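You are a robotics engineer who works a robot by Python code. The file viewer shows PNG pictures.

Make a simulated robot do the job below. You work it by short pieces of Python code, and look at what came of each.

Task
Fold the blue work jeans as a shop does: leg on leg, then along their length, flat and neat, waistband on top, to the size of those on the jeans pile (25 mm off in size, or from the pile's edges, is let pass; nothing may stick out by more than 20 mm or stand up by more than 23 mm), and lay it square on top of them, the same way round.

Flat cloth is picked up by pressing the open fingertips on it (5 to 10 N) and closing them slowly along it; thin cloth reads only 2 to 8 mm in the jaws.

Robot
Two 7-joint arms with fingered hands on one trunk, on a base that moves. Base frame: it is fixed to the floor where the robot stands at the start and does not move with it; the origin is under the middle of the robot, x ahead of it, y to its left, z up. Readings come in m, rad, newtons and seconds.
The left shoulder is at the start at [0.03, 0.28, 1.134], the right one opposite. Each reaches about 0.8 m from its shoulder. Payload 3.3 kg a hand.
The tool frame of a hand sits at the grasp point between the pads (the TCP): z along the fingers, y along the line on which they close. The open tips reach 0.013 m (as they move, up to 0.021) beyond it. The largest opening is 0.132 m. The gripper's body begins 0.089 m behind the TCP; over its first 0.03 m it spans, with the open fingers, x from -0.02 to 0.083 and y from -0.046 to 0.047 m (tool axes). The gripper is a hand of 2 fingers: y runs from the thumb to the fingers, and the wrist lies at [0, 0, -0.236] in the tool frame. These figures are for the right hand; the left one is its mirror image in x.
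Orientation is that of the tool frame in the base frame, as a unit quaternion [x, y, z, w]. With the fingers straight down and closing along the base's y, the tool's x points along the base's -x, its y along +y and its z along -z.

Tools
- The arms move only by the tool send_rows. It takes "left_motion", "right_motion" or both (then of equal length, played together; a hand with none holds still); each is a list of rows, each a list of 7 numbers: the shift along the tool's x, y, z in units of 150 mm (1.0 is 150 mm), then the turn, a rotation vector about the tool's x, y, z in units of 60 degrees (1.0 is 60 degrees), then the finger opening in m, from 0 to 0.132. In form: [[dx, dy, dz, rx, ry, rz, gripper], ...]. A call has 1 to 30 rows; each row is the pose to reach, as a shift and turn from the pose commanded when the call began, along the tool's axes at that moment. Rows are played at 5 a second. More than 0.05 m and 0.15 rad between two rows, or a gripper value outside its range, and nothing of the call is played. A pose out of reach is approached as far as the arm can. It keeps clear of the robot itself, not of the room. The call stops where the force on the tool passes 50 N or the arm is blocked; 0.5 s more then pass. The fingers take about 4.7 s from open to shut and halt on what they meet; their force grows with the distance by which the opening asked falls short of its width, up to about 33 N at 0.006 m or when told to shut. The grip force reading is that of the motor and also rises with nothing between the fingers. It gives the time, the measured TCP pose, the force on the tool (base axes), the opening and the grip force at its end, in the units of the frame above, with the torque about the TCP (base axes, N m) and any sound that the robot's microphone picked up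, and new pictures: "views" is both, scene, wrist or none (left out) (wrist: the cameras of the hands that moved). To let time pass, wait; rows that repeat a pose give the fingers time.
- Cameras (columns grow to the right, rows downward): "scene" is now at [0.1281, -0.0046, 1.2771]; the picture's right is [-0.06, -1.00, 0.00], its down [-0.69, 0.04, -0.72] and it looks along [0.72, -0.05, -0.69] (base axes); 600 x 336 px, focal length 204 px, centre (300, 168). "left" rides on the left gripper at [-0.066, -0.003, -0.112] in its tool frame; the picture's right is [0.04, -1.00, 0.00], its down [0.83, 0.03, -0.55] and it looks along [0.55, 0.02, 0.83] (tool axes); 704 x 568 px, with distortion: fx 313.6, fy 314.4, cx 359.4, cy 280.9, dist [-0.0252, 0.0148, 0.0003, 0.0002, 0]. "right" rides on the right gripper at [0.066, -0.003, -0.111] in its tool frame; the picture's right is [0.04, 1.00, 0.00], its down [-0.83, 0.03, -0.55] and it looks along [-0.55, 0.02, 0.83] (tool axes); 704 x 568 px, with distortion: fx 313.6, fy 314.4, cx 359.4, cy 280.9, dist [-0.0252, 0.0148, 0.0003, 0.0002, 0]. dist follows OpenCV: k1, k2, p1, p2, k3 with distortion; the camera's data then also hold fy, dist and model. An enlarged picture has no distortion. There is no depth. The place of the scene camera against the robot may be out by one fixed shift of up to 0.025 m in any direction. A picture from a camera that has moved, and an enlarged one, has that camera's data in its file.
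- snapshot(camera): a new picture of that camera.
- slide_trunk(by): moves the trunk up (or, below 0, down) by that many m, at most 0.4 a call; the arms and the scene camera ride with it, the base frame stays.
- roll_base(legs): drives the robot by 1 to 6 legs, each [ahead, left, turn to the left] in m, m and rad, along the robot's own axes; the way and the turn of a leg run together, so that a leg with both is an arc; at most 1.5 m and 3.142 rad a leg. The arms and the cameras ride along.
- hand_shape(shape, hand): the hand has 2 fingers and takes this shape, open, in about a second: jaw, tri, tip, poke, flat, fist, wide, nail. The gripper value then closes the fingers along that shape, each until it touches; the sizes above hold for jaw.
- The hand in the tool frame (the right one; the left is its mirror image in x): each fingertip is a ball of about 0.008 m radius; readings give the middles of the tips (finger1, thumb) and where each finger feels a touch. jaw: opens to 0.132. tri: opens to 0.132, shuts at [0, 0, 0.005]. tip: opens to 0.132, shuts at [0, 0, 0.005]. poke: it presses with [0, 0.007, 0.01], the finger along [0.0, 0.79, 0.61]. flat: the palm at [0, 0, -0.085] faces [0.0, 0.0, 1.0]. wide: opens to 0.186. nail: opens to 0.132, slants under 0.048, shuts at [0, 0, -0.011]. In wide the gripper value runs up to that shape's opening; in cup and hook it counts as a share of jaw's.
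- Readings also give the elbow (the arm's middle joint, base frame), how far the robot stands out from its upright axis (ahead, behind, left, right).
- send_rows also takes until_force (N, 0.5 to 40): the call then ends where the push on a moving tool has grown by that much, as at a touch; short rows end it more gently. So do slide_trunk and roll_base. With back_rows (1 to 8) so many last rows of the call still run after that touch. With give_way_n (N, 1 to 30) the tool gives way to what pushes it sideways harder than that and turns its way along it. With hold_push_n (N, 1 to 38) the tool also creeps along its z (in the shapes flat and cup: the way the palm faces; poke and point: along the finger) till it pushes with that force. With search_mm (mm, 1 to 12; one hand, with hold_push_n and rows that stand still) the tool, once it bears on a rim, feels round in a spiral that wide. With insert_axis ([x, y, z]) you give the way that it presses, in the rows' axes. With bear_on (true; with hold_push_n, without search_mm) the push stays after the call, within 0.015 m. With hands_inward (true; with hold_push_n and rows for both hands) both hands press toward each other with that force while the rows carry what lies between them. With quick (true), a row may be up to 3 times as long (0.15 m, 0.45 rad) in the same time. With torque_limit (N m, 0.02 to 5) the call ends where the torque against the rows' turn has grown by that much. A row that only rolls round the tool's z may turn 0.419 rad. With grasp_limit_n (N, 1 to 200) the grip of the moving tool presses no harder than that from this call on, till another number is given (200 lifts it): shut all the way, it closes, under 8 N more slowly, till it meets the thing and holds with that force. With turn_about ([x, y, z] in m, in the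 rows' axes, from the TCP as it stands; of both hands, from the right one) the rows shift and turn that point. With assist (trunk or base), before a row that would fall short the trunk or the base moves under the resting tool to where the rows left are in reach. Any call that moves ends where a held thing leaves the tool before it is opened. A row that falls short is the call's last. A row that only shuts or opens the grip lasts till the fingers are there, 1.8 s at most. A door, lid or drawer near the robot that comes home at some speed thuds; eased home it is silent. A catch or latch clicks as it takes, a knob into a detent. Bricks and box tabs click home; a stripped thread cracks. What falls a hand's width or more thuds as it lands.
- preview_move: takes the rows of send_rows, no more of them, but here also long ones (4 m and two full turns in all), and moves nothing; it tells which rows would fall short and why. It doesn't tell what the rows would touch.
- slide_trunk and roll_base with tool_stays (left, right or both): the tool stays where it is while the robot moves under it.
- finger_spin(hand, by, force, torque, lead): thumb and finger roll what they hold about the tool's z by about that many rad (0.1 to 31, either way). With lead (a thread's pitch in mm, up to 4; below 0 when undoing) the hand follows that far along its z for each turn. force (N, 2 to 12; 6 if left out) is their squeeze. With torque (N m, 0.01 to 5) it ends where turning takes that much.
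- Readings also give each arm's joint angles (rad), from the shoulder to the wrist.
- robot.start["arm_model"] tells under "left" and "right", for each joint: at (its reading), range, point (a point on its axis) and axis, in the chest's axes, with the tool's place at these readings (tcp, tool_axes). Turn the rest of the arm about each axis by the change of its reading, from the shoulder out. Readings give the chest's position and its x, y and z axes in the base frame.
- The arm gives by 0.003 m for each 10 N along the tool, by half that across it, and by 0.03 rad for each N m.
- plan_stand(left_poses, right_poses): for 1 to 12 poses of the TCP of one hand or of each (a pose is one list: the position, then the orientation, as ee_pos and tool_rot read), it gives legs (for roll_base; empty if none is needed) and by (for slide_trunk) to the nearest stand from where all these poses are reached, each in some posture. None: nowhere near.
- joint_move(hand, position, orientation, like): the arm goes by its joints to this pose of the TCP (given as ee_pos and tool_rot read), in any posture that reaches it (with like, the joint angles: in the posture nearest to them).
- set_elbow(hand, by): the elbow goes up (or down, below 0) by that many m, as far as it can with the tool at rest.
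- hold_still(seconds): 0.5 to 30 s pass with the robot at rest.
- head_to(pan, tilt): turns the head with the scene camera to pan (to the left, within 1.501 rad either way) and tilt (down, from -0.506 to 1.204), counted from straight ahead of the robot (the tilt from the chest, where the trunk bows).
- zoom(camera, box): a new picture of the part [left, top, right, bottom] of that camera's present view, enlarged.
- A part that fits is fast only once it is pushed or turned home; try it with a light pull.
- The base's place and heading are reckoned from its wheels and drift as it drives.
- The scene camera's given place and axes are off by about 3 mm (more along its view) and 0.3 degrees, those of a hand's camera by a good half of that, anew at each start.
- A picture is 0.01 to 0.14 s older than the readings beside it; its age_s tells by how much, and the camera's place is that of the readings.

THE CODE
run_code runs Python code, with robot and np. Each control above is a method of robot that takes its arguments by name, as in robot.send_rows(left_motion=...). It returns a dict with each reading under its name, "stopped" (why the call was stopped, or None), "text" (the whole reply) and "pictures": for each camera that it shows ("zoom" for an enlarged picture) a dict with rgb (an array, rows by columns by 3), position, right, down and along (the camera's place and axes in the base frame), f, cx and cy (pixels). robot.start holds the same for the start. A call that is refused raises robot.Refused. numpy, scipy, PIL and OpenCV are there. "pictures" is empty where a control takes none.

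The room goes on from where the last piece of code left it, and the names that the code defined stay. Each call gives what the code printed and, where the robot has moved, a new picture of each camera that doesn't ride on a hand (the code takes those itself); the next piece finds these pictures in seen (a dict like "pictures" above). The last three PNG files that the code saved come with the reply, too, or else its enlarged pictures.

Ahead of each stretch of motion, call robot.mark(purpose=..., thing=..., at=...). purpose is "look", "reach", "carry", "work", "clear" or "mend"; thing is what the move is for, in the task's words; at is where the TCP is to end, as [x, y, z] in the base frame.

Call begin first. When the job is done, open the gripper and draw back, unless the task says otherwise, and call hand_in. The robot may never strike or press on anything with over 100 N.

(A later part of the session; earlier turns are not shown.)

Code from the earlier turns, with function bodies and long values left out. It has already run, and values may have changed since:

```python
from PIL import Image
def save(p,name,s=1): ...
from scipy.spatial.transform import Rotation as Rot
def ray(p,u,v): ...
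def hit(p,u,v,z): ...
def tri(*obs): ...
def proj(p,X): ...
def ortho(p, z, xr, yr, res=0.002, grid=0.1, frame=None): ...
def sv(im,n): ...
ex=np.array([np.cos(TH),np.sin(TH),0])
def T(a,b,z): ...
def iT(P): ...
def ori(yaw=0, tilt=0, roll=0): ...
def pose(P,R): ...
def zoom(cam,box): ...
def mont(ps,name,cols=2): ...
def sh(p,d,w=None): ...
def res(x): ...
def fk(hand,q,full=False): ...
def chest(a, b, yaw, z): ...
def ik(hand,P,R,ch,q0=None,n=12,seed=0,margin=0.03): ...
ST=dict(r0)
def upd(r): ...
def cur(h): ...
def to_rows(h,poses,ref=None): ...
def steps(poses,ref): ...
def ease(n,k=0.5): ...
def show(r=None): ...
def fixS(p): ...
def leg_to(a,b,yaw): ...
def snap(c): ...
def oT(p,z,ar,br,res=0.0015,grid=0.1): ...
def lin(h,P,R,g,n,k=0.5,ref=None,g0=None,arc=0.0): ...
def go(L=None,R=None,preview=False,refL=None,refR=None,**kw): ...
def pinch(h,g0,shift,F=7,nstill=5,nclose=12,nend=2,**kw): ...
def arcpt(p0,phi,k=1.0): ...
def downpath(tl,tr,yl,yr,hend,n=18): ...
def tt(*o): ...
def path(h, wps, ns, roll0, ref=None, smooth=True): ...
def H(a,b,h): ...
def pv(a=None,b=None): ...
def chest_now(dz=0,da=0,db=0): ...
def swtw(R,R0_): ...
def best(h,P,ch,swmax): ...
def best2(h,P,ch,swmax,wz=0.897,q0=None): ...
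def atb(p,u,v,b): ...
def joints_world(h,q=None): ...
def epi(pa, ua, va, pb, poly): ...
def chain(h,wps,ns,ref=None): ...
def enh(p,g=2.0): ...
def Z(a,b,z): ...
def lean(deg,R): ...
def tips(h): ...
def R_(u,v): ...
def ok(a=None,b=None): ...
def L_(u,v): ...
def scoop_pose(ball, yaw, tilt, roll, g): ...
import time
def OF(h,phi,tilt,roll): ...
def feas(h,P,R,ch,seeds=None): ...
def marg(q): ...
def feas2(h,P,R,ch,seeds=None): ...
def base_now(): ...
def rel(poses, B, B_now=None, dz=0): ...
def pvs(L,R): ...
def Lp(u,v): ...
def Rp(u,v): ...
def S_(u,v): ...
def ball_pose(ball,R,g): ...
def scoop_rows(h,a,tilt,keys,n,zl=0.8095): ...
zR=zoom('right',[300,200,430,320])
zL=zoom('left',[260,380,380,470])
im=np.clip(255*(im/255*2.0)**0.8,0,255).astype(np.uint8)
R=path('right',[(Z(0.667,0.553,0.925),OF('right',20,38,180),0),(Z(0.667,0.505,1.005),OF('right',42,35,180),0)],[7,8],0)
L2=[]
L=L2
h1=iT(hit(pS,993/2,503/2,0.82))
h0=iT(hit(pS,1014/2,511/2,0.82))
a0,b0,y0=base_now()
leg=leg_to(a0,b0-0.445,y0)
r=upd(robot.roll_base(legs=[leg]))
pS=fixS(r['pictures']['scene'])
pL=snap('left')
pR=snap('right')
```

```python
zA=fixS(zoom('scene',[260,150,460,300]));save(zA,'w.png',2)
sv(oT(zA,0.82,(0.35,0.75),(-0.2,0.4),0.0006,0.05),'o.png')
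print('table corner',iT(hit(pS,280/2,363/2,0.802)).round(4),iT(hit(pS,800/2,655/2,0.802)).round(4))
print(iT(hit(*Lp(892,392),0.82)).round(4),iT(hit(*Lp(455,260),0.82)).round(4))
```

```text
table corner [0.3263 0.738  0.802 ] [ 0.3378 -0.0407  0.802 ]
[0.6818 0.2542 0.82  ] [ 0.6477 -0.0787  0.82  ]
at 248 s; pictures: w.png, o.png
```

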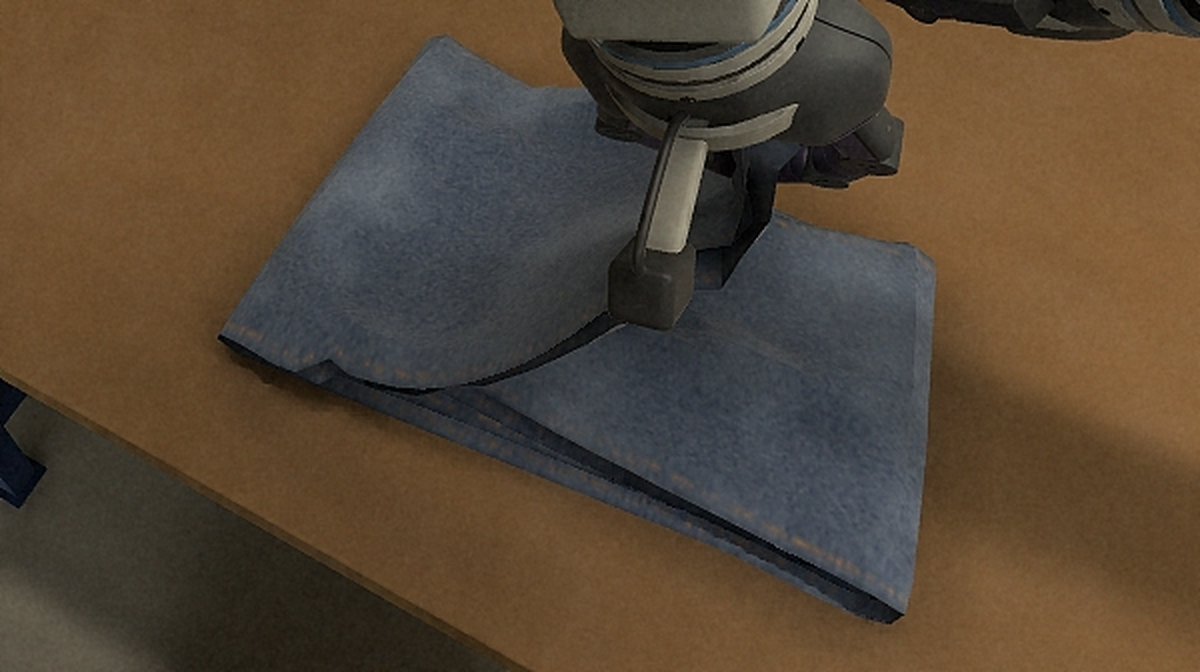

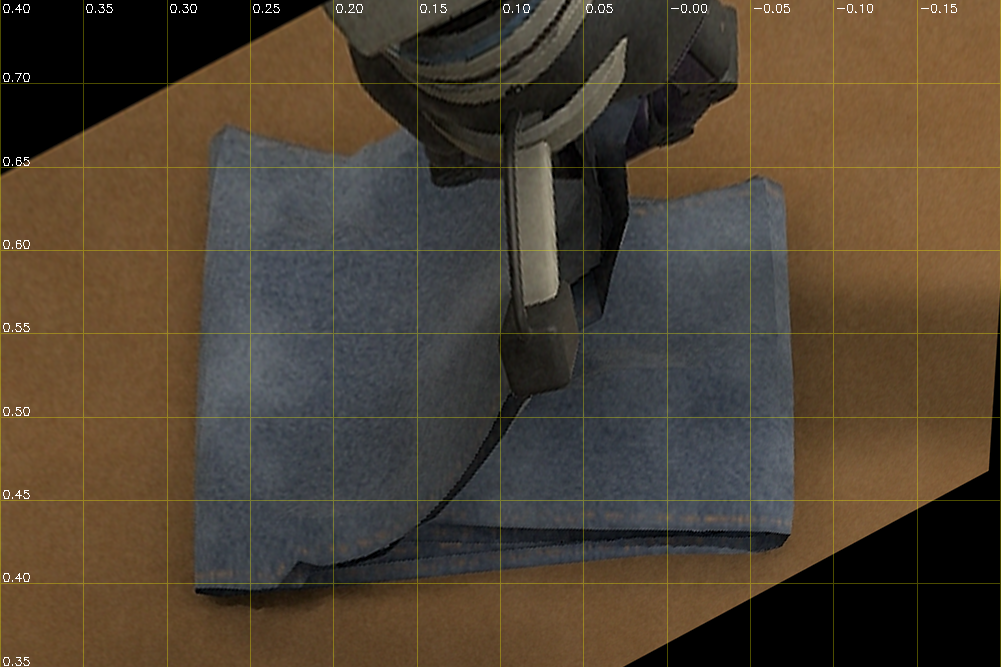

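```python
PL=iT(cur('left')[0]);PR=iT(cur('right')[0])
def descent(aL,aR,b0_,bend,phiL=18):
    prof=[(0.66,0.958),(0.39,0.918),(0.15,0.878),(0,0.849)]
    wl=[(Z(aL,bend+(b0_-bend)*f,z),OF('left',ph,27+i*0.7,180),0) for i,((f,z),ph) in enumerate(zip(prof,np.linspace(-10,phiL,4)))]
    wr=[(Z(aR,bend+(b0_-bend)*f,z),OF('right',42,35-i,180),0) for i,(f,z) in enumerate(prof)]
    return wl,wr
wl,wr=descent(PL[0],PR[0],0.058,-0.041)
for B in [(0.15,-0.29,35),(0.15,-0.275,35),(0.15,-0.26,32)]:
    L=[(cur('left')[0],cur('left')[1],0)]+wl+[(Z(0.5,-0.05,0.83),OF('left',25,33,180),0)]
    R=[(cur('right')[0],cur('right')[1],0)]+wr+[(Z(0.62,-0.05,0.83),OF('right',35,20,180),0)]
    print(B,pvs(rel(L,B),rel(R,B)))
```

```text
(0.15, -0.29, 35) every row is in reach
(0.15, -0.275, 35) left hand would fall short: row 6 (row 6: the arm would meet the robot's body; short by 0.02 m and 0.14 rad; another posture of the arm reaches the last pose; with assist the robot looks for a place from which the rows are in reach)
(0.15, -0.26, 32) left hand would fall short: row 6 (row 6: the arm would meet the robot's body; short by 0.021 m and 0.14 rad; another posture of the arm reaches the last pose; with assist the robot looks for a place from which the rows are in reach)
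at 248 s; pictures: scene
```

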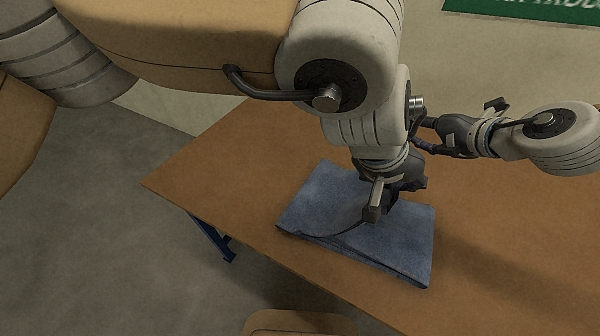

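```python
for B in [(0.15,-0.31,35),(0.15,-0.33,35),(0.15,-0.35,40),(0.14,-0.37,40),(0.14,-0.39,45)]:
    L=[(cur('left')[0],cur('left')[1],0)]+wl
    R=[(cur('right')[0],cur('right')[1],0)]+wr
    t1=pvs(rel(L,B),rel(R,B))
    L=[(Z(0.5,-0.04,0.87),OF('left',18,30,180),0),(Z(0.5,-0.07,0.835),OF('left',30,32,180),0.05),(Z(0.55,-0.07,0.835),OF('left',30,32,180),0.05),(Z(0.5,-0.04,0.83),OF('left',30,32,180),0.0)]
    t2=pvs(rel(L,B),None)
    print(B,'\n  ',t1[:200],'\n  ',t2[:200])
```

```text
(0.15, -0.31, 35) 
   every row is in reach 
   left hand would fall short: row 2, 3, 4 (row 2: the arm would meet the robot's body; short by 0.03 m and 0.14 rad; another posture of the arm reaches the last pose; with assist the robot looks for a p
(0.15, -0.33, 35) 
   every row is in reach 
   left hand would fall short: row 2, 3 (row 2: the arm would meet the robot's body; short by 0.02 m and 0.087 rad; another posture of the arm reaches the last pose; with assist the robot looks for a pla
(0.15, -0.35, 40) 
   every row is in reach 
   left hand would fall short: row 3 (row 3: the arm would meet the robot's body; short by 0.03 m and 0.0 rad; another posture of the arm reaches the last pose; with assist the robot looks for a place fr
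(0.14, -0.37, 40) 
   every row is in reach 
   every row is in reach
(0.14, -0.39, 45) 
   every row is in reach 
   every row is in reach
at 248 s; pictures: scene
```

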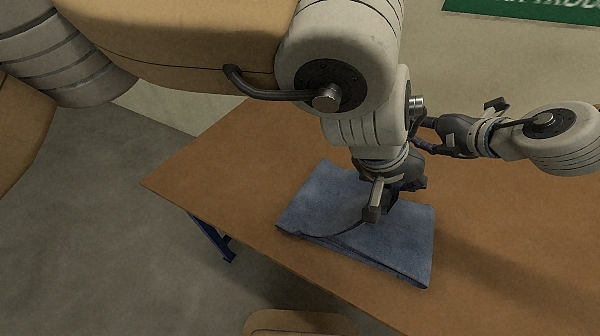

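```python
B2=(0.14,-0.37,40)
leg=leg_to(*B2);print(leg)
r=upd(robot.roll_base(legs=[leg],tool_stays='both'));show();print(r['stopped'])
pS=fixS(r['pictures']['scene']);save(pS,'s.png',2)
pL=snap('left');save(pL,'l.png',1.5);pR=snap('right');save(pR,'r.png',1.5)
```

```text
[-0.19838838237406622, -0.3724631813064495, 0.26137258926511375]
left T [0.5003 0.065  1.0034] F [ 3.2  0.6 -2.1] gap 0.014 gf 32.9 q [1.939, 0.333, -1.806, 1.257, -0.942, 0.475, 0.555] elb [0.145 0.135 1.253]
right T [0.6592 0.0651 1.0057] F [-3.   0.4  0.9] gap 0.006 gf 33.2 q [1.885, -0.11, -1.944, 1.042, -0.92, -0.375, -1.066] elb [ 0.509 -0.306  1.236]
t 256.6 base T [ 0.134  -0.3242] yaw 39.06 chest [0.1989, -0.2826, 1.166] stopped None
None
at 257 s; pictures: scene, s.png, l.png, r.png
```

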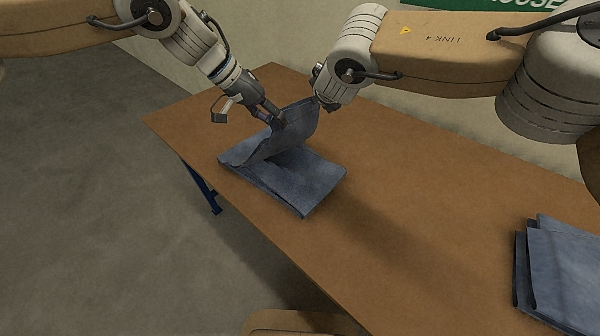

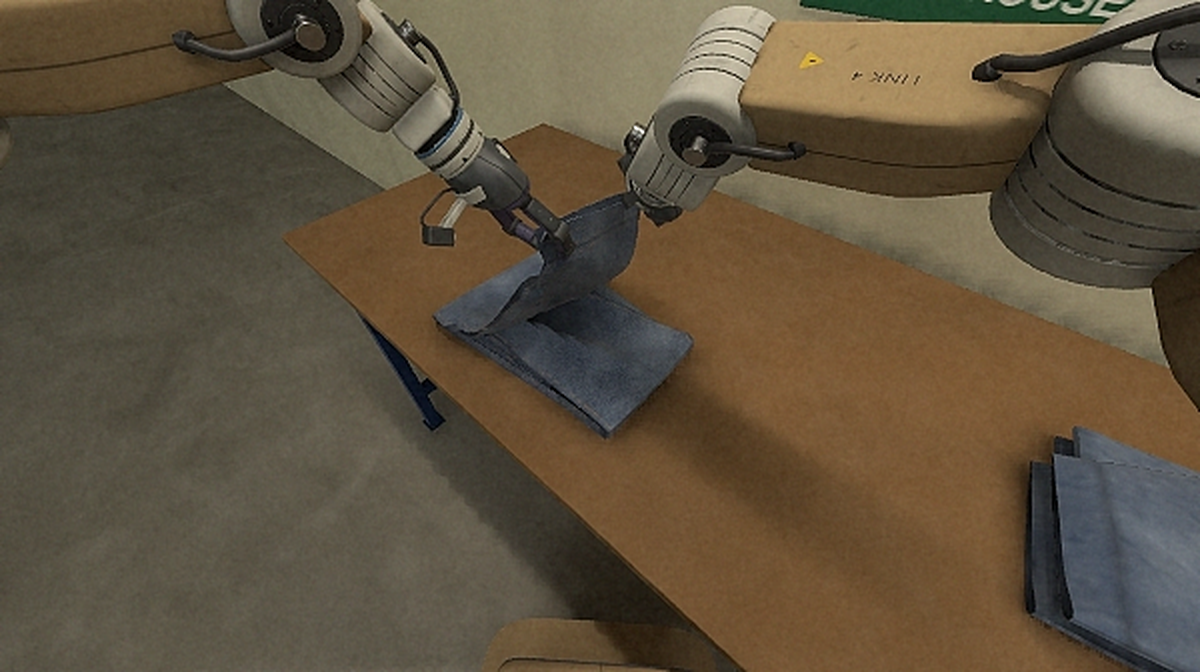

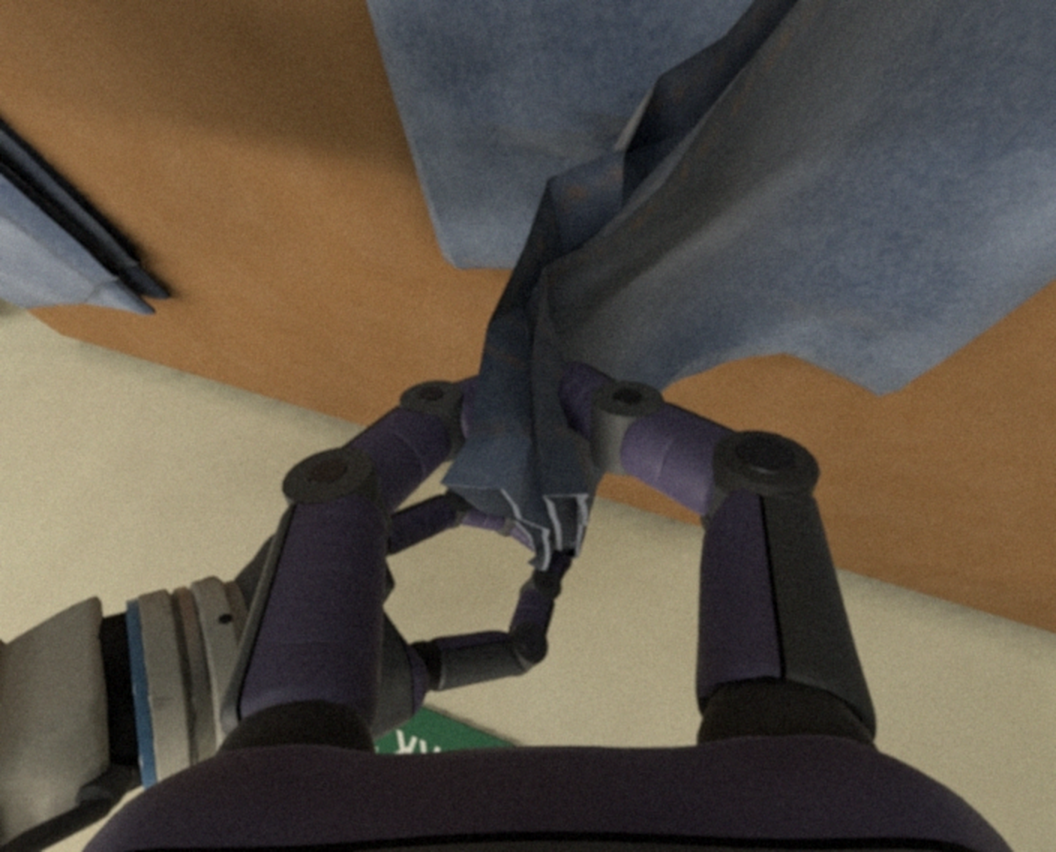

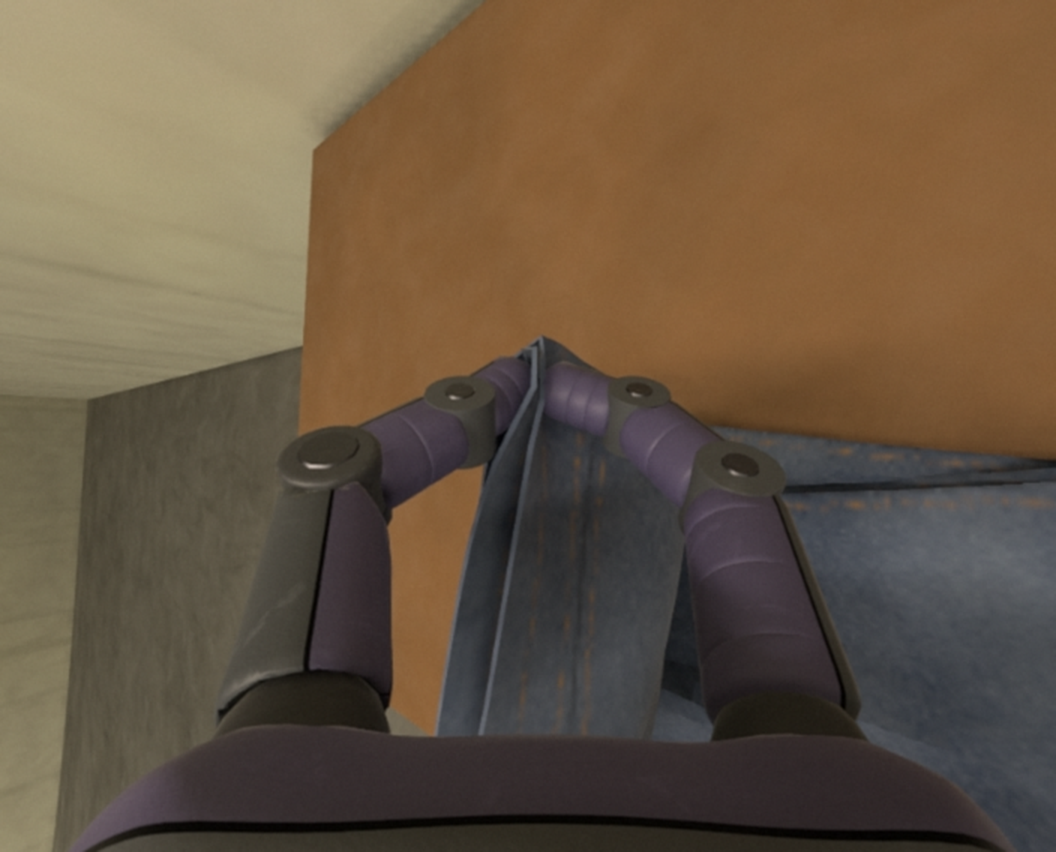

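```python
print(r['text'][-400:])
zA=fixS(zoom('scene',[200,110,370,230]));save(zA,'w.png',2)
sv(oT(zA,0.82,(0.35,0.75),(-0.2,0.4),0.0006,0.05),'o.png')
zP=fixS(zoom('scene',[490,200,600,336]));save(zP,'p.png',2)
```

```text
: [1.885, -0.11, -1.944, 1.042, -0.92, -0.375, -1.066]
right_elbow: [0.558, -0.204, 1.236]
trunk travel left (down, up): [-0.448, 0.313]
robot x, y, heading: [0.1929, -0.293, 0.872]
stands out: [0.68, 0.3, 0.42, 0.34]
chest position: [0.1989, -0.2826, 1.166]
chest axes: [[0.6451, 0.7631, -0.0392], [-0.7637, 0.6456, -0.0009], [0.0246, 0.0305, 0.9992]]
head pan, tilt: [0.058, 0.848]
cut short: leg 1
at 257 s; pictures: w.png, o.png, p.png
```

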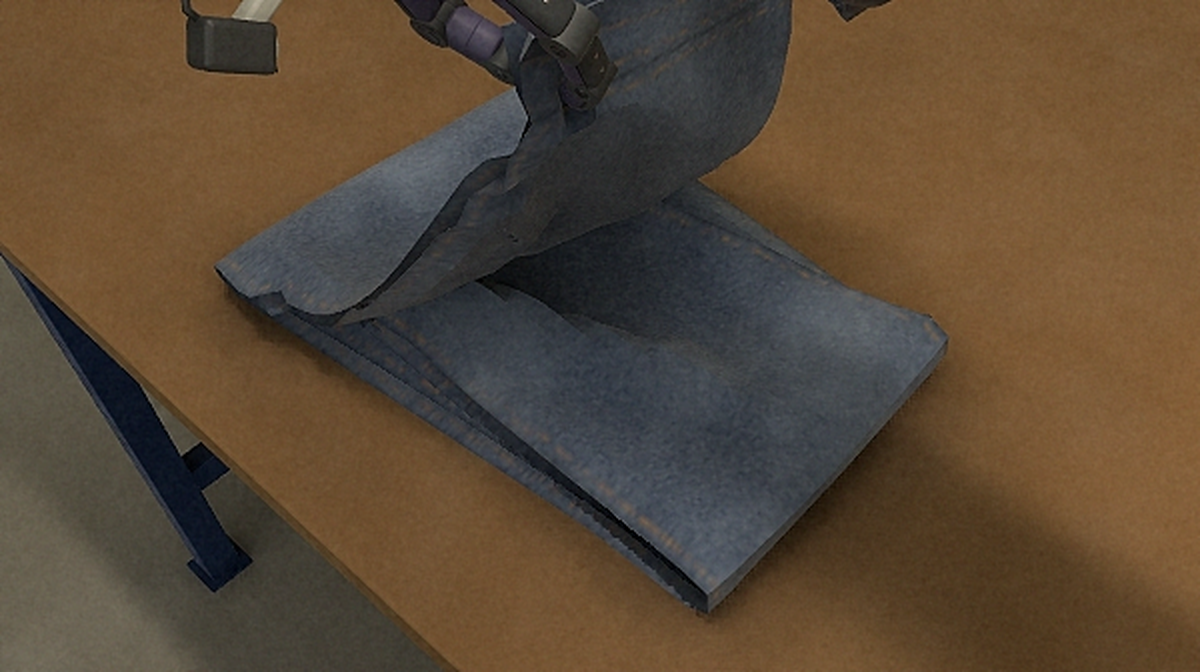

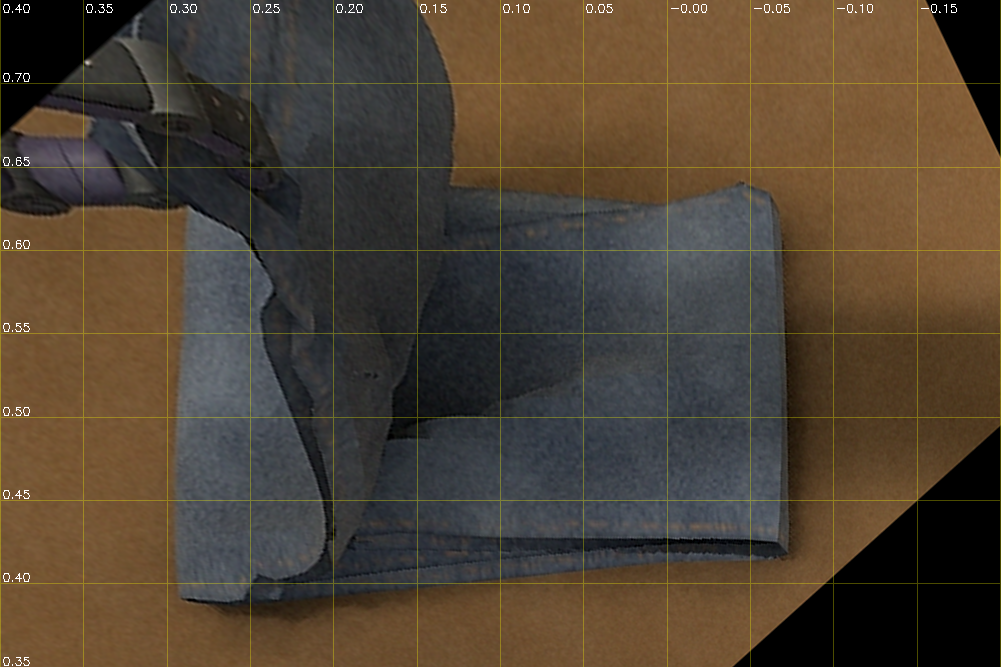

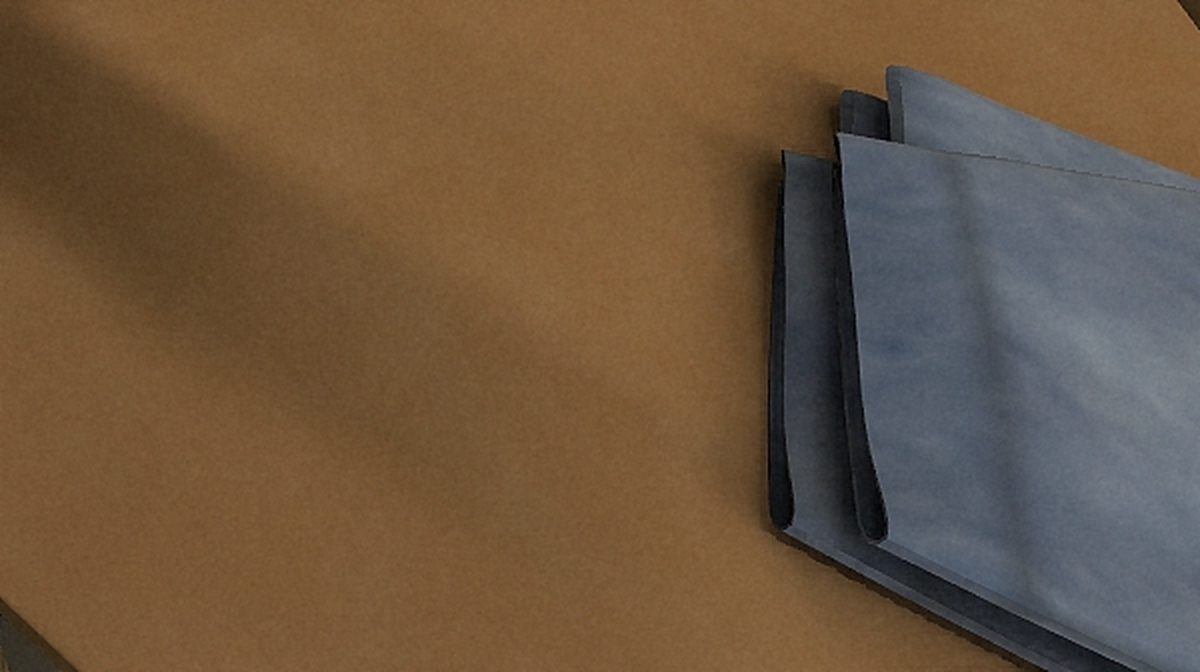

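```python
PL=iT(cur('left')[0]);PR=iT(cur('right')[0])
wl,wr=descent(0.5005,0.659,PL[1],-0.036)
L=path('left',wl,[4,3,3,4],0);R=path('right',wr,[4,3,3,4],0)
print(steps(L,cur('left')),steps(R,cur('right')))
if ok(L,R):
    r=go(L=L,R=R,views='wrist');pL=r['pictures']['left'];pR=r['pictures']['right'];save(pL,'l.png',1.5);save(pR,'r.png',1.5)
    zA=fixS(zoom('scene',[200,110,370,230]));save(zA,'w.png',2)
```

```text
(np.float64(0.021518610246129905), 0.06963358630308948) (np.float64(0.02151861024612991), 0.007439892197499563)
left T [ 0.5013 -0.0376  0.849 ] F [1.1 0.7 0. ] gap 0.014 gf 32.9 q [1.773, -0.206, -2.018, 1.527, -1.1, -0.412, 0.981] elb [0.247 0.02  1.201]
right T [ 0.6594 -0.0375  0.8494] F [-1.8  0.3  2. ] gap 0.0053 gf 15.1 q [1.667, 0.195, -2.147, 1.527, -0.613, -0.737, -1.044] elb [ 0.577 -0.369  1.169]
t 260.0 base T [ 0.1339 -0.3241] yaw 39.06 chest [0.1996, -0.2844, 1.1658] stopped None
at 262 s; pictures: scene, l.png, r.png, w.png
```

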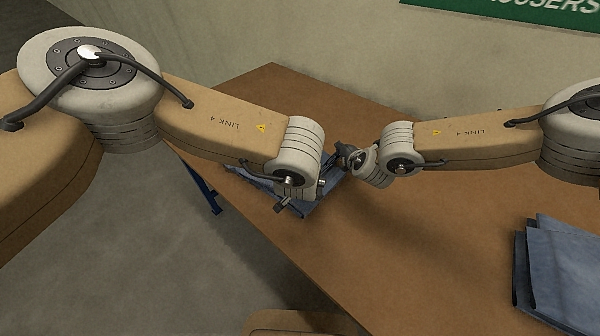

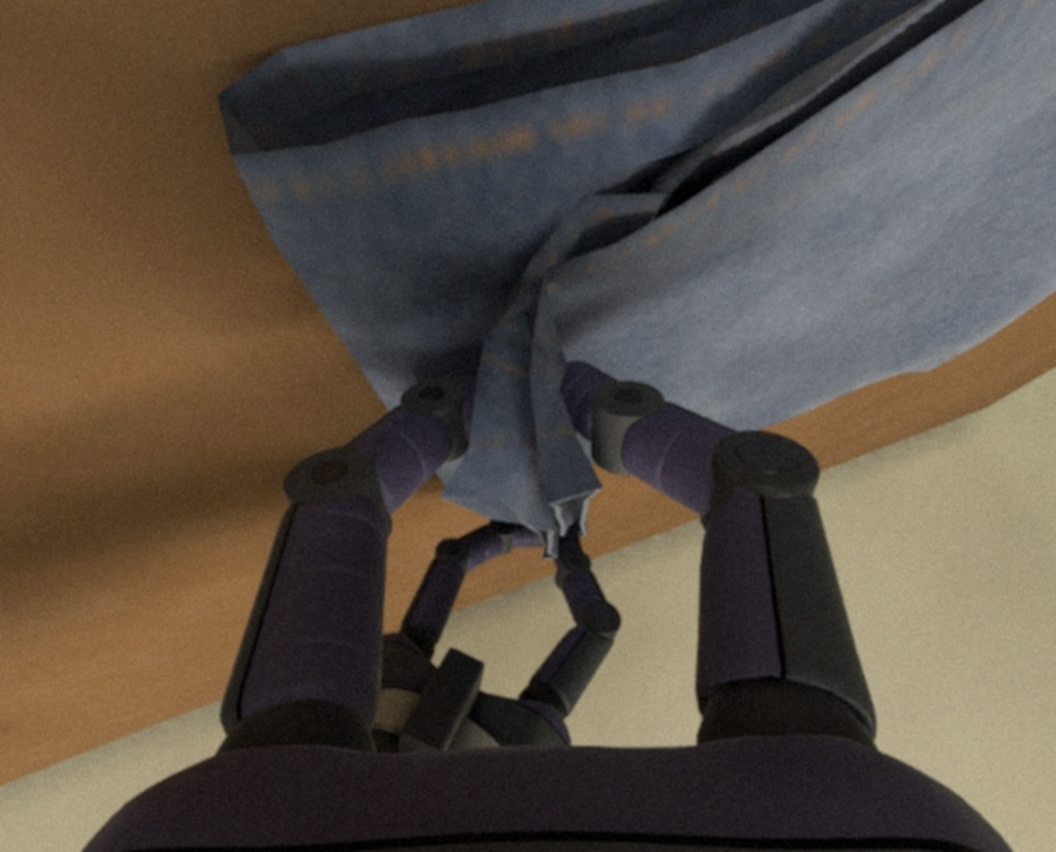

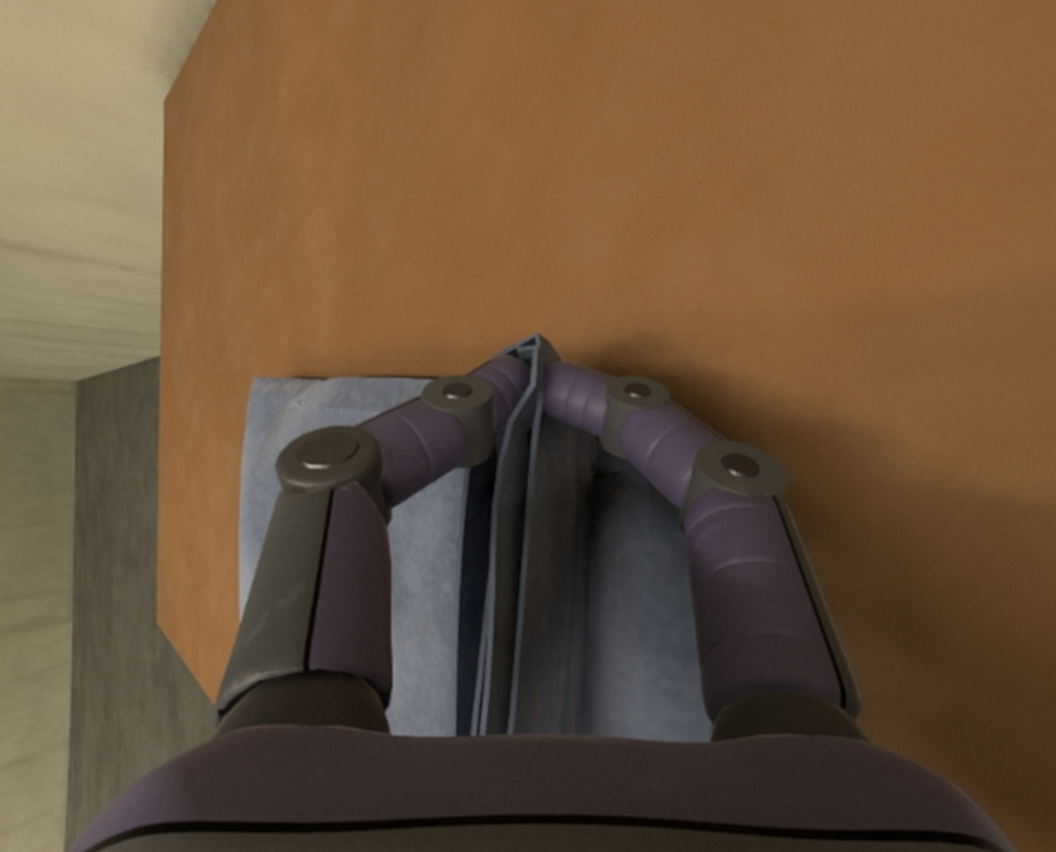

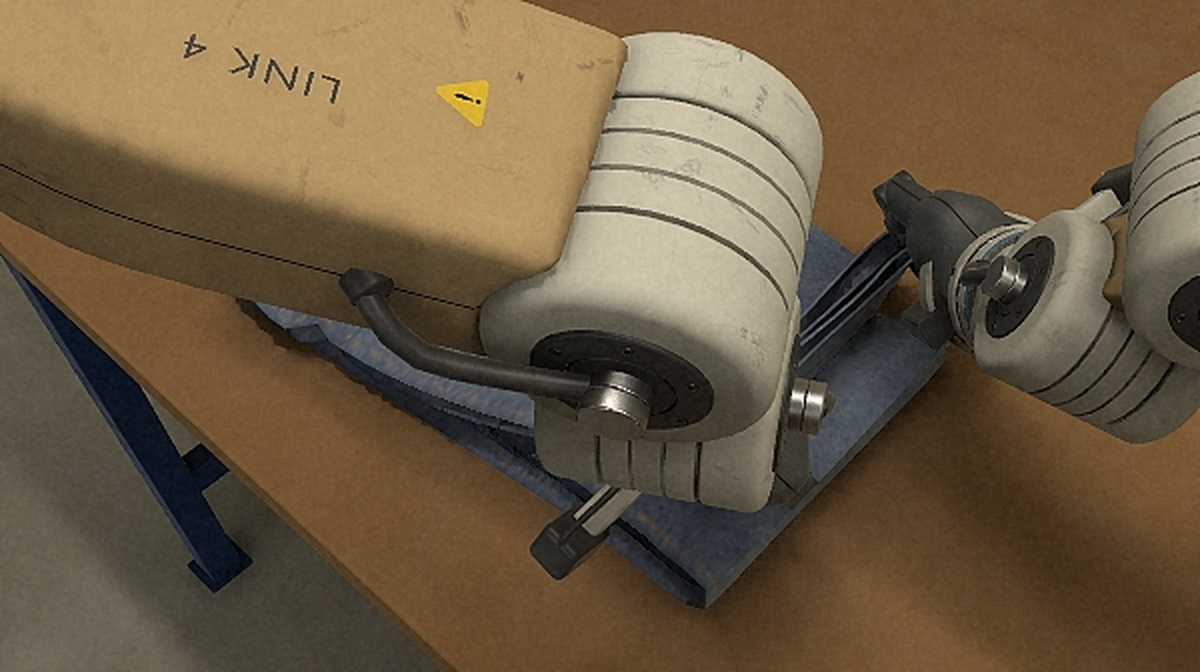

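```python
print('fold2 near',tt(Lp(233,153),(zA,706/2,590/2)),iT(hit(*Lp(220,97),0.809)).round(4),iT(hit(*Lp(385,405),0.82)).round(4))
U=np.array([0.208,-0.978]);V=np.array([0.978,0.208]);W0=np.array([0.568,-0.5435])
PSI=-168
def OB(h,phi,tilt,psi=PSI): return Rot.from_euler('z',np.radians(psi))*OF(h,phi,tilt,180)
def PB(h,x,z): # x: distance of the pinch from the pile's waistband edge, along the pile
    p=W0+V*(0.185 if h=='left' else 0.067)+U*x;return Z(p[0],p[1],z)
SEED2={'left':[np.array([1.9,0.8,-2.1,1.8,-1.0,0.1,-1.8]),np.array([1.9,0.1,-2.0,1.2,-1.0,0.3,-1.8]),np.array([2.4,0.3,-2.0,1.2,-1.2,1.0,-1.5]),np.array([1.4,0.3,-1.2,1.2,-0.8,0.8,-2.2])],
      'right':[np.array([1.8,0.8,-2.0,1.9,-0.9,0.0,1.2]),np.array([2.0,0.0,-1.9,1.6,-1.2,0.3,1.2]),np.array([2.4,0.3,-2.0,1.2,-1.2,1.0,1.5]),np.array([1.4,0.3,-1.2,1.6,-1.0,0.8,0.8])]}
def wrist_lat(P,R,B):
    w=iT(P-R.apply([0,0,0.236]));y=np.radians(B[2]);return -(w[0]-B[0])*np.sin(y)+(w[1]-B[1])*np.cos(y)
def fe(h,P,R,B,zc):
    wl_=wrist_lat(P,R,B)
    if (h=='right' and wl_>0.0) or (h=='left' and wl_<0.0):return False
    return feas(h,P,R,chest(*B,zc),SEED2[h])[0]
t0=time.time()
b0s=np.arange(-0.72,-0.08,0.04)
print(' '*22,' '.join('%3d'%round(100*d) for d in b0s))
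for yaw,a0 in [(-10,0.21),(-22,0.19)]:
  for x,z,phi,zc in [(0.35,1.20,20,1.3),(0.19,1.04,30,1.25),(0.03,0.87,40,1.17)]:
    for h,tl in [('left',-5),('right',-28)]:
        print('%3d %s %.2f %.2f %2d %.2f'%(yaw,h[0],x,z,phi,zc),' '.join('  +' if fe(h,PB(h,x,z),OB(h,phi,tl),(a0,b,yaw),zc) else '  .' for b in b0s))
print(time.time()-t0)
```

```text
[ 0.4192 -0.0738  0.8485] [0.0037 0.0037]
fold2 near [ 0.41916461 -0.07376423  0.84853714] [ 0.4349 -0.0811  0.809 ] [ 0.5261 -0.0834  0.82  ]
                       -72 -68 -64 -60 -56 -52 -48 -44 -40 -36 -32 -28 -24 -20 -16 -12
-10 l 0.35 1.20 20 1.30   .   .   .   .   .   .   .   .   .   .   .   .   .   .   .   .
-10 r 0.35 1.20 20 1.30   +   +   +   +   +   +   +   +   +   +   +   +   +   +   .   .
-10 l 0.19 1.04 30 1.25   +   +   .   +   +   .   .   .   .   .   .   .   .   .   .   .
-10 r 0.19 1.04 30 1.25   .   .   .   .   +   +   +   +   +   +   +   +   +   +   +   +
-10 l 0.03 0.87 40 1.17   +   .   +   +   +   +   +   +   +   +   +   .   .   .   .   .
-10 r 0.03 0.87 40 1.17   .   .   .   .   .   .   .   .   .   .   +   +   +   +   +   +
-22 l 0.35 1.20 20 1.30   .   .   .   .   .   .   .   .   .   .   .   .   .   .   .   .
-22 r 0.35 1.20 20 1.30   .   .   +   +   +   +   +   +   +   +   +   .   .   .   .   .
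-22 l 0.19 1.04 30 1.25   +   +   +   +   +   +   +   .   .   .   .   .   .   .   .   .
-22 r 0.19 1.04 30 1.25   .   .   .   .   .   .   +   +   +   +   +   +   +   +   +   +
-22 l 0.03 0.87 40 1.17   +   +   +   +   +   +   +   +   +   +   +   +   .   .   .   .
-22 r 0.03 0.87 40 1.17   .   .   .   .   .   .   .   .   .   .   +   +   +   +   +   +
4.461187839508057
at 262 s; pictures: none, as the robot has not moved
```

```python
t0=time.time()
b0s=np.arange(-0.68,-0.12,0.04)
print(' '*30,' '.join('%3d'%round(100*d) for d in b0s))
for yaw,a0 in [(-15,0.21),(-28,0.19)]:
  for x,z,zc in [(0.35,1.20,1.25),(0.19,1.04,1.25),(0.03,0.87,1.25)]:
    for h,phi,tl in [('left',45,-20),('left',60,-20),('left',45,-32),('right',15,-38),('right',40,-38)]:
        print('%3d %s %.2f %.2f %2d %3d %.2f  '%(yaw,h[0],x,z,phi,tl,zc),' '.join('  +' if fe(h,PB(h,x,z),OB(h,phi,tl),(a0,b,yaw),zc) else '  .' for b in b0s))
    print()
print(time.time()-t0)
```

```text
-68 -64 -60 -56 -52 -48 -44 -40 -36 -32 -28 -24 -20 -16 -12
-15 l 0.35 1.20 45 -20 1.25     +   +   .   .   .   .   .   .   .   .   .   .   .   .   .
-15 l 0.35 1.20 60 -20 1.25     +   +   +   +   .   .   .   .   .   .   .   .   .   .   .
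-15 l 0.35 1.20 45 -32 1.25     +   +   .   .   .   .   .   .   .   .   .   .   .   .   .
-15 r 0.35 1.20 15 -38 1.25     +   +   +   +   +   +   +   +   +   +   +   +   .   .   .
-15 r 0.35 1.20 40 -38 1.25     +   +   +   +   +   +   +   +   +   +   +   +   +   +   +

-15 l 0.19 1.04 45 -20 1.25     +   +   +   +   +   +   +   .   .   .   .   .   .   .   .
-15 l 0.19 1.04 60 -20 1.25     +   +   +   .   +   +   +   +   .   .   .   .   .   .   .
-15 l 0.19 1.04 45 -32 1.25     +   +   +   +   +   +   .   .   .   .   .   .   .   .   .
-15 r 0.19 1.04 15 -38 1.25     .   .   +   +   +   +   +   +   +   +   +   +   +   +   +
-15 r 0.19 1.04 40 -38 1.25     .   .   .   .   +   +   +   +   +   +   +   +   +   +   +

-15 l 0.03 0.87 45 -20 1.25     +   +   +   +   .   +   .   +   +   +   .   .   .   .   .
-15 l 0.03 0.87 60 -20 1.25     +   +   +   +   +   +   +   +   +   .   +   .   .   .   .
-15 l 0.03 0.87 45 -32 1.25     +   +   +   +   +   +   .   +   +   +   .   .   .   .   .
-15 r 0.03 0.87 15 -38 1.25     .   .   .   .   .   .   +   +   +   +   +   +   +   +   +
-15 r 0.03 0.87 40 -38 1.25     .   .   .   .   .   .   .   .   +   +   +   +   +   +   +

-28 l 0.35 1.20 45 -20 1.25     +   +   .   +   .   .   .   .   .   .   .   .   .   .   .
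-28 l 0.35 1.20 60 -20 1.25     +   +   +   +   +   +   .   .   .   .   .   .   .   .   .
-28 l 0.35 1.20 45 -32 1.25     +   +   +   +   +   .   .   .   .   .   .   .   .   .   .
-28 r 0.35 1.20 15 -38 1.25     .   +   +   +   +   +   +   +   +   .   .   .   .   .   .
-28 r 0.35 1.20 40 -38 1.25     .   .   .   +   +   +   +   +   +   +   +   +   +   .   .

-28 l 0.19 1.04 45 -20 1.25     +   +   +   +   +   +   +   +   +   .   .   .   .   .   .
-28 l 0.19 1.04 60 -20 1.25     +   +   +   +   +   +   +   +   +   +   .   .   .   .   .
-28 l 0.19 1.04 45 -32 1.25     +   +   +   +   +   +   +   +   +   .   .   .   .   .   .
-28 r 0.19 1.04 15 -38 1.25     .   .   .   .   +   +   +   +   +   +   +   +   +   +   +
-28 r 0.19 1.04 40 -38 1.25     .   .   .   .   .   .   +   +   +   +   +   +   +   +   +

-28 l 0.03 0.87 45 -20 1.25     +   +   +   +   +   +   +   +   +   +   +   +   .   .   .
-28 l 0.03 0.87 60 -20 1.25     +   +   +   +   +   +   +   +   +   +   +   +   +   .   .
-28 l 0.03 0.87 45 -32 1.25     +   +   +   +   +   +   +   +   +   +   +   +   .   .   .
-28 r 0.03 0.87 15 -38 1.25     .   .   .   .   .   .   .   .   +   +   +   +   +   +   +
-28 r 0.03 0.87 40 -38 1.25     .   .   .   .   .   .   .   .   .   +   +   +   +   .   +

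13.35162353515625
at 262 s; pictures: none, as the robot has not moved
```

```python
def two_ball(h,a,Ub,Uz,Lb,Lz,tilt,shut=False):
    # upper ball on the bundle's side (+b), lower ball outside (-b)
    sep=np.hypot(Ub-Lb,Uz-Lz);phi=np.degrees(np.arctan2(Uz-Lz,Ub-Lb));R=OF(h,phi,tilt,180)
    return (Z(a,(Ub+Lb)/2,(Uz+Lz)/2)-R.apply([0,0,0.005]),R,0 if shut else max(sep-0.015,0.0))
def keyrows(h,keys,ns):
    keys=np.array(keys,float);t=np.r_[0,np.cumsum(ns)];from scipy.interpolate import PchipInterpolator
    f=PchipInterpolator(t,keys);return [two_ball(h,*f(i)) for i in range(1,int(t[-1])+1)]
print(tips('left'),tips('right'))
kL=[(0.503,-0.029,0.849,-0.046,0.843,29),(0.503,-0.036,0.851,-0.068,0.841,30),(0.502,-0.042,0.849,-0.094,0.832,31),(0.502,-0.043,0.846,-0.100,0.826,32)]
kR=[(0.661,-0.029,0.853,-0.042,0.841,32),(0.661,-0.036,0.857,-0.064,0.838,30),(0.645,-0.040,0.862,-0.088,0.836,15),(0.617,-0.043,0.850,-0.100,0.826,-6)]
L=keyrows('left',kL,[4,4,5]);R=keyrows('right',kR,[4,4,5])
cL=keyrows('left',[kL[-1],(0.502,-0.042,0.832,-0.097,0.8098,32),(0.502,-0.042,0.829,-0.080,0.8098,32),(0.502,-0.043,0.823,-0.066,0.8105,32),(0.502,-0.044,0.820,-0.059,0.812,32)],[3,3,3,2])
cR=keyrows('right',[kR[-1],(0.617,-0.042,0.832,-0.097,0.8098,-6),(0.617,-0.042,0.829,-0.080,0.8098,-6),(0.617,-0.043,0.824,-0.065,0.8105,-6),(0.617,-0.044,0.821,-0.058,0.812,-6)],[3,3,3,2])
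print(steps(L,cur('left')),steps(R,cur('right')))
for B in [base_now(),(0.14,-0.36,40),(0.145,-0.385,42)]:
    print(np.round(B,3),pvs(rel(L+cL,B),rel(R+cR,B)))
```

```text
[[ 0.5019 -0.045   0.8437]
 [ 0.5028 -0.0267  0.8508]] [[ 0.6607 -0.0388  0.8445]
 [ 0.6613 -0.0273  0.8538]]
(np.float64(0.005145988854034239), 0.014227432099116998) (np.float64(0.006859010169509731), 0.08389314936143559)
[ 0.134 -0.324 39.062] every row is in reach
[ 0.14 -0.36 40.  ] every row is in reach
[ 0.145 -0.385 42.   ] every row is in reach
at 265 s; pictures: scene
```

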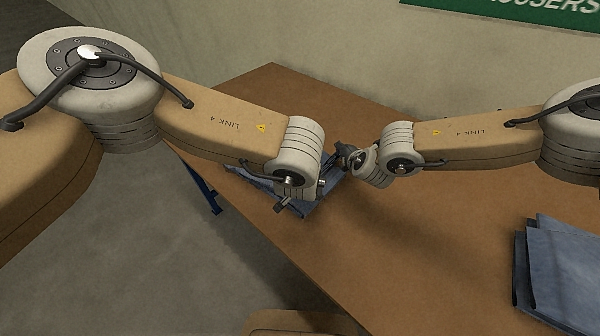

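```python
robot.mark(purpose='reach',thing="the folded jeans, at the waistband edge",at=list(map(float,Z(0.502,-0.05,0.82))))
if ok(L,R):
    r=go(L=L,R=R,views='wrist');pL=r['pictures']['left'];pR=r['pictures']['right'];save(pL,'l.png',1.5);save(pR,'r.png',1.5);print(tips('left'),tips('right'))
    zA=fixS(zoom('scene',[200,110,370,230]));save(zA,'w.png',2)
```

```text
left T [ 0.4992 -0.0725  0.8402] F [ 0.1  0.1 -0.3] gap 0.0439 gf 0.1 q [1.737, -0.288, -2.021, 1.55, -1.136, -0.506, 1.073] elb [ 0.256 -0.002  1.19 ]
right T [ 0.6184 -0.0736  0.8431] F [-0.1  0.7  0.5] gap 0.0462 gf 0.0 q [1.719, 0.257, -2.04, 1.169, -0.778, 0.33, -1.419] elb [ 0.584 -0.383  1.186]
t 268.9 base T [ 0.1339 -0.3241] yaw 39.06 chest [0.2001, -0.2846, 1.1658] stopped None
[[ 0.501  -0.0996  0.8267]
 [ 0.5019 -0.0418  0.8464]] [[ 0.6176 -0.1004  0.826 ]
 [ 0.6183 -0.0423  0.8503]]
at 269 s; pictures: scene, l.png, r.png, w.png
```

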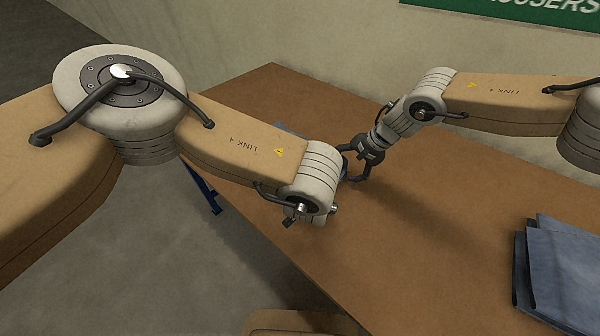

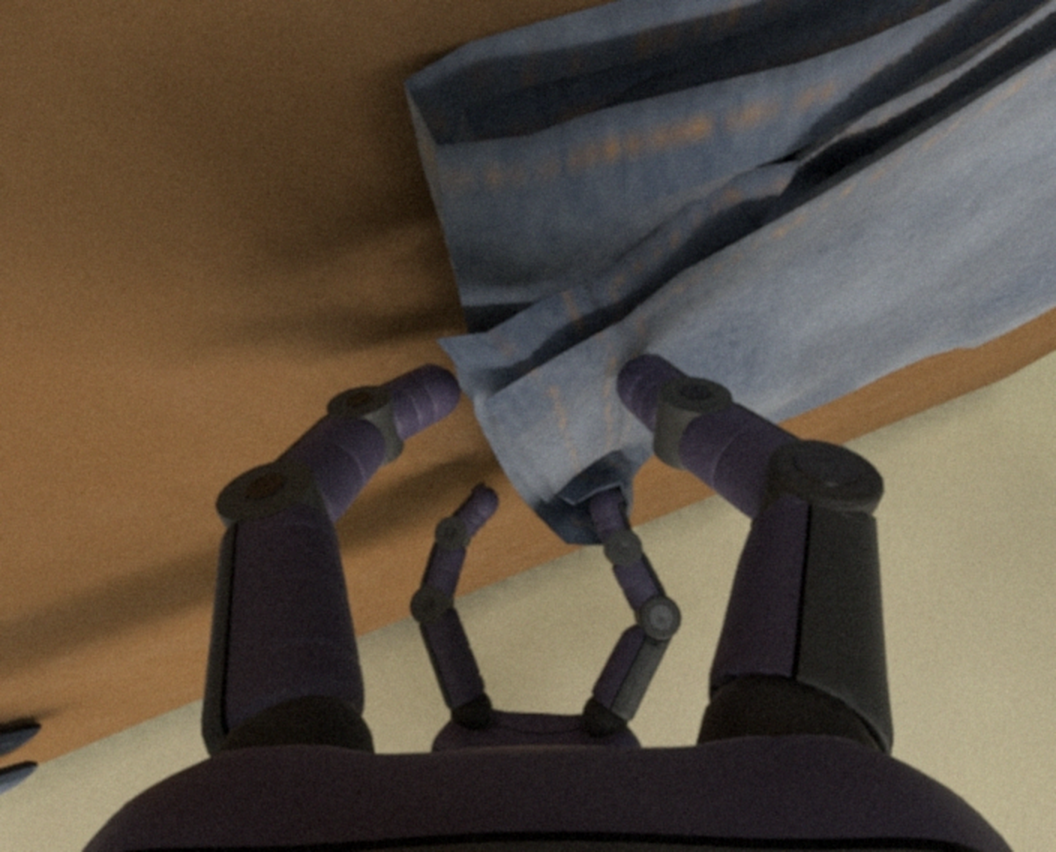

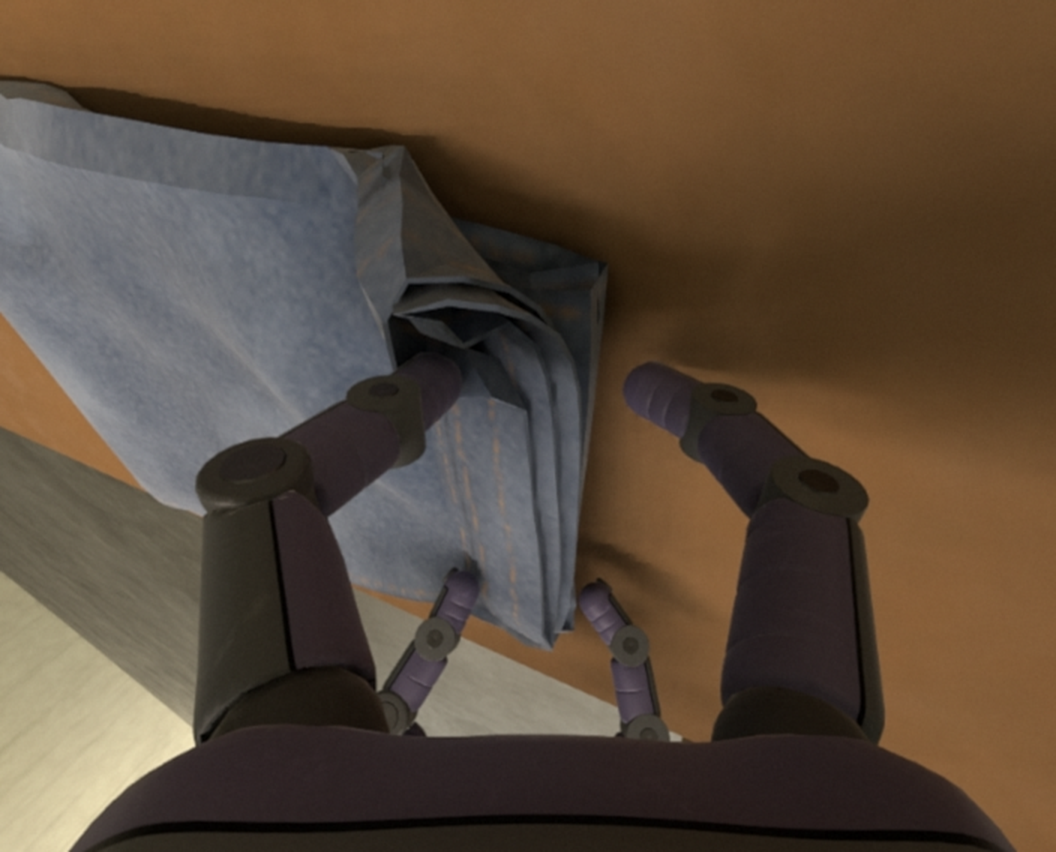

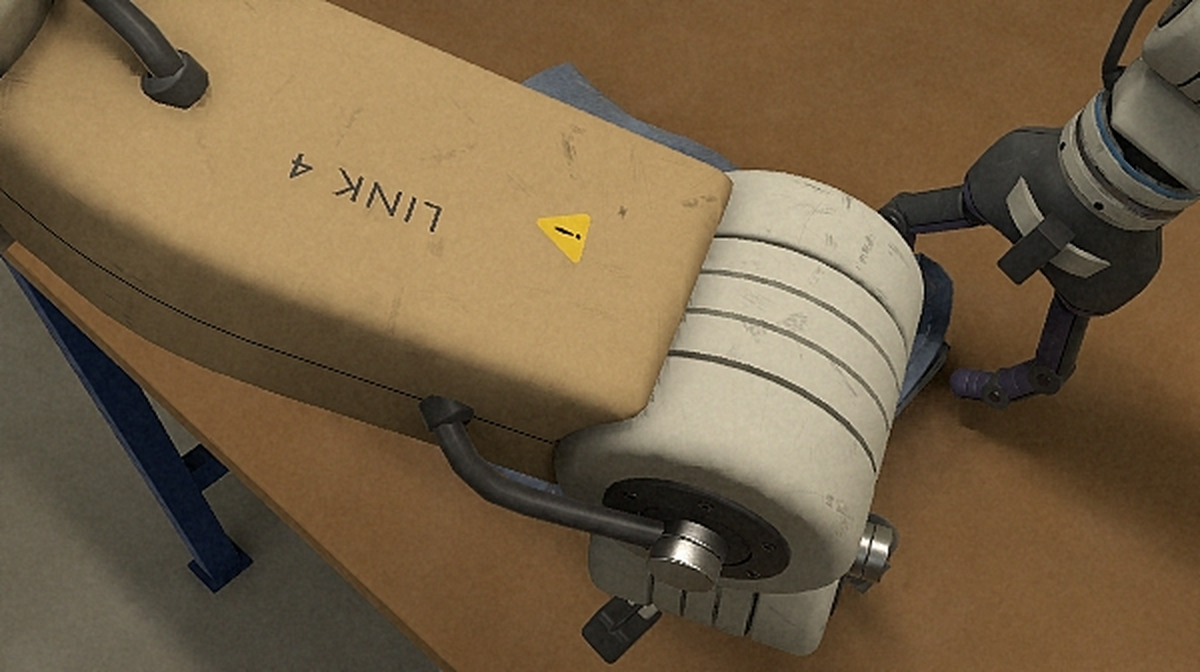

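```python
def bright(p,k=1.8,s=1.5):
    im=np.asarray(p['rgb']).astype(float);im=np.clip(255*(im/255*k)**0.85,0,255).astype(np.uint8)
    return np.array(Image.fromarray(im).resize((int(im.shape[1]*s),int(im.shape[0]*s)),Image.LANCZOS))
zR=zoom('right',[190,80,440,300]);sv(bright(zR,1.5),'zr.png')
zL=zoom('left',[340,280,450,380]);sv(bright(zL,1.6),'zl.png')
print(zR['rgb'].shape,zL['rgb'].shape)
```

```text
(570, 704, 3) (570, 704, 3)
at 269 s; pictures: zr.png, zl.png
```

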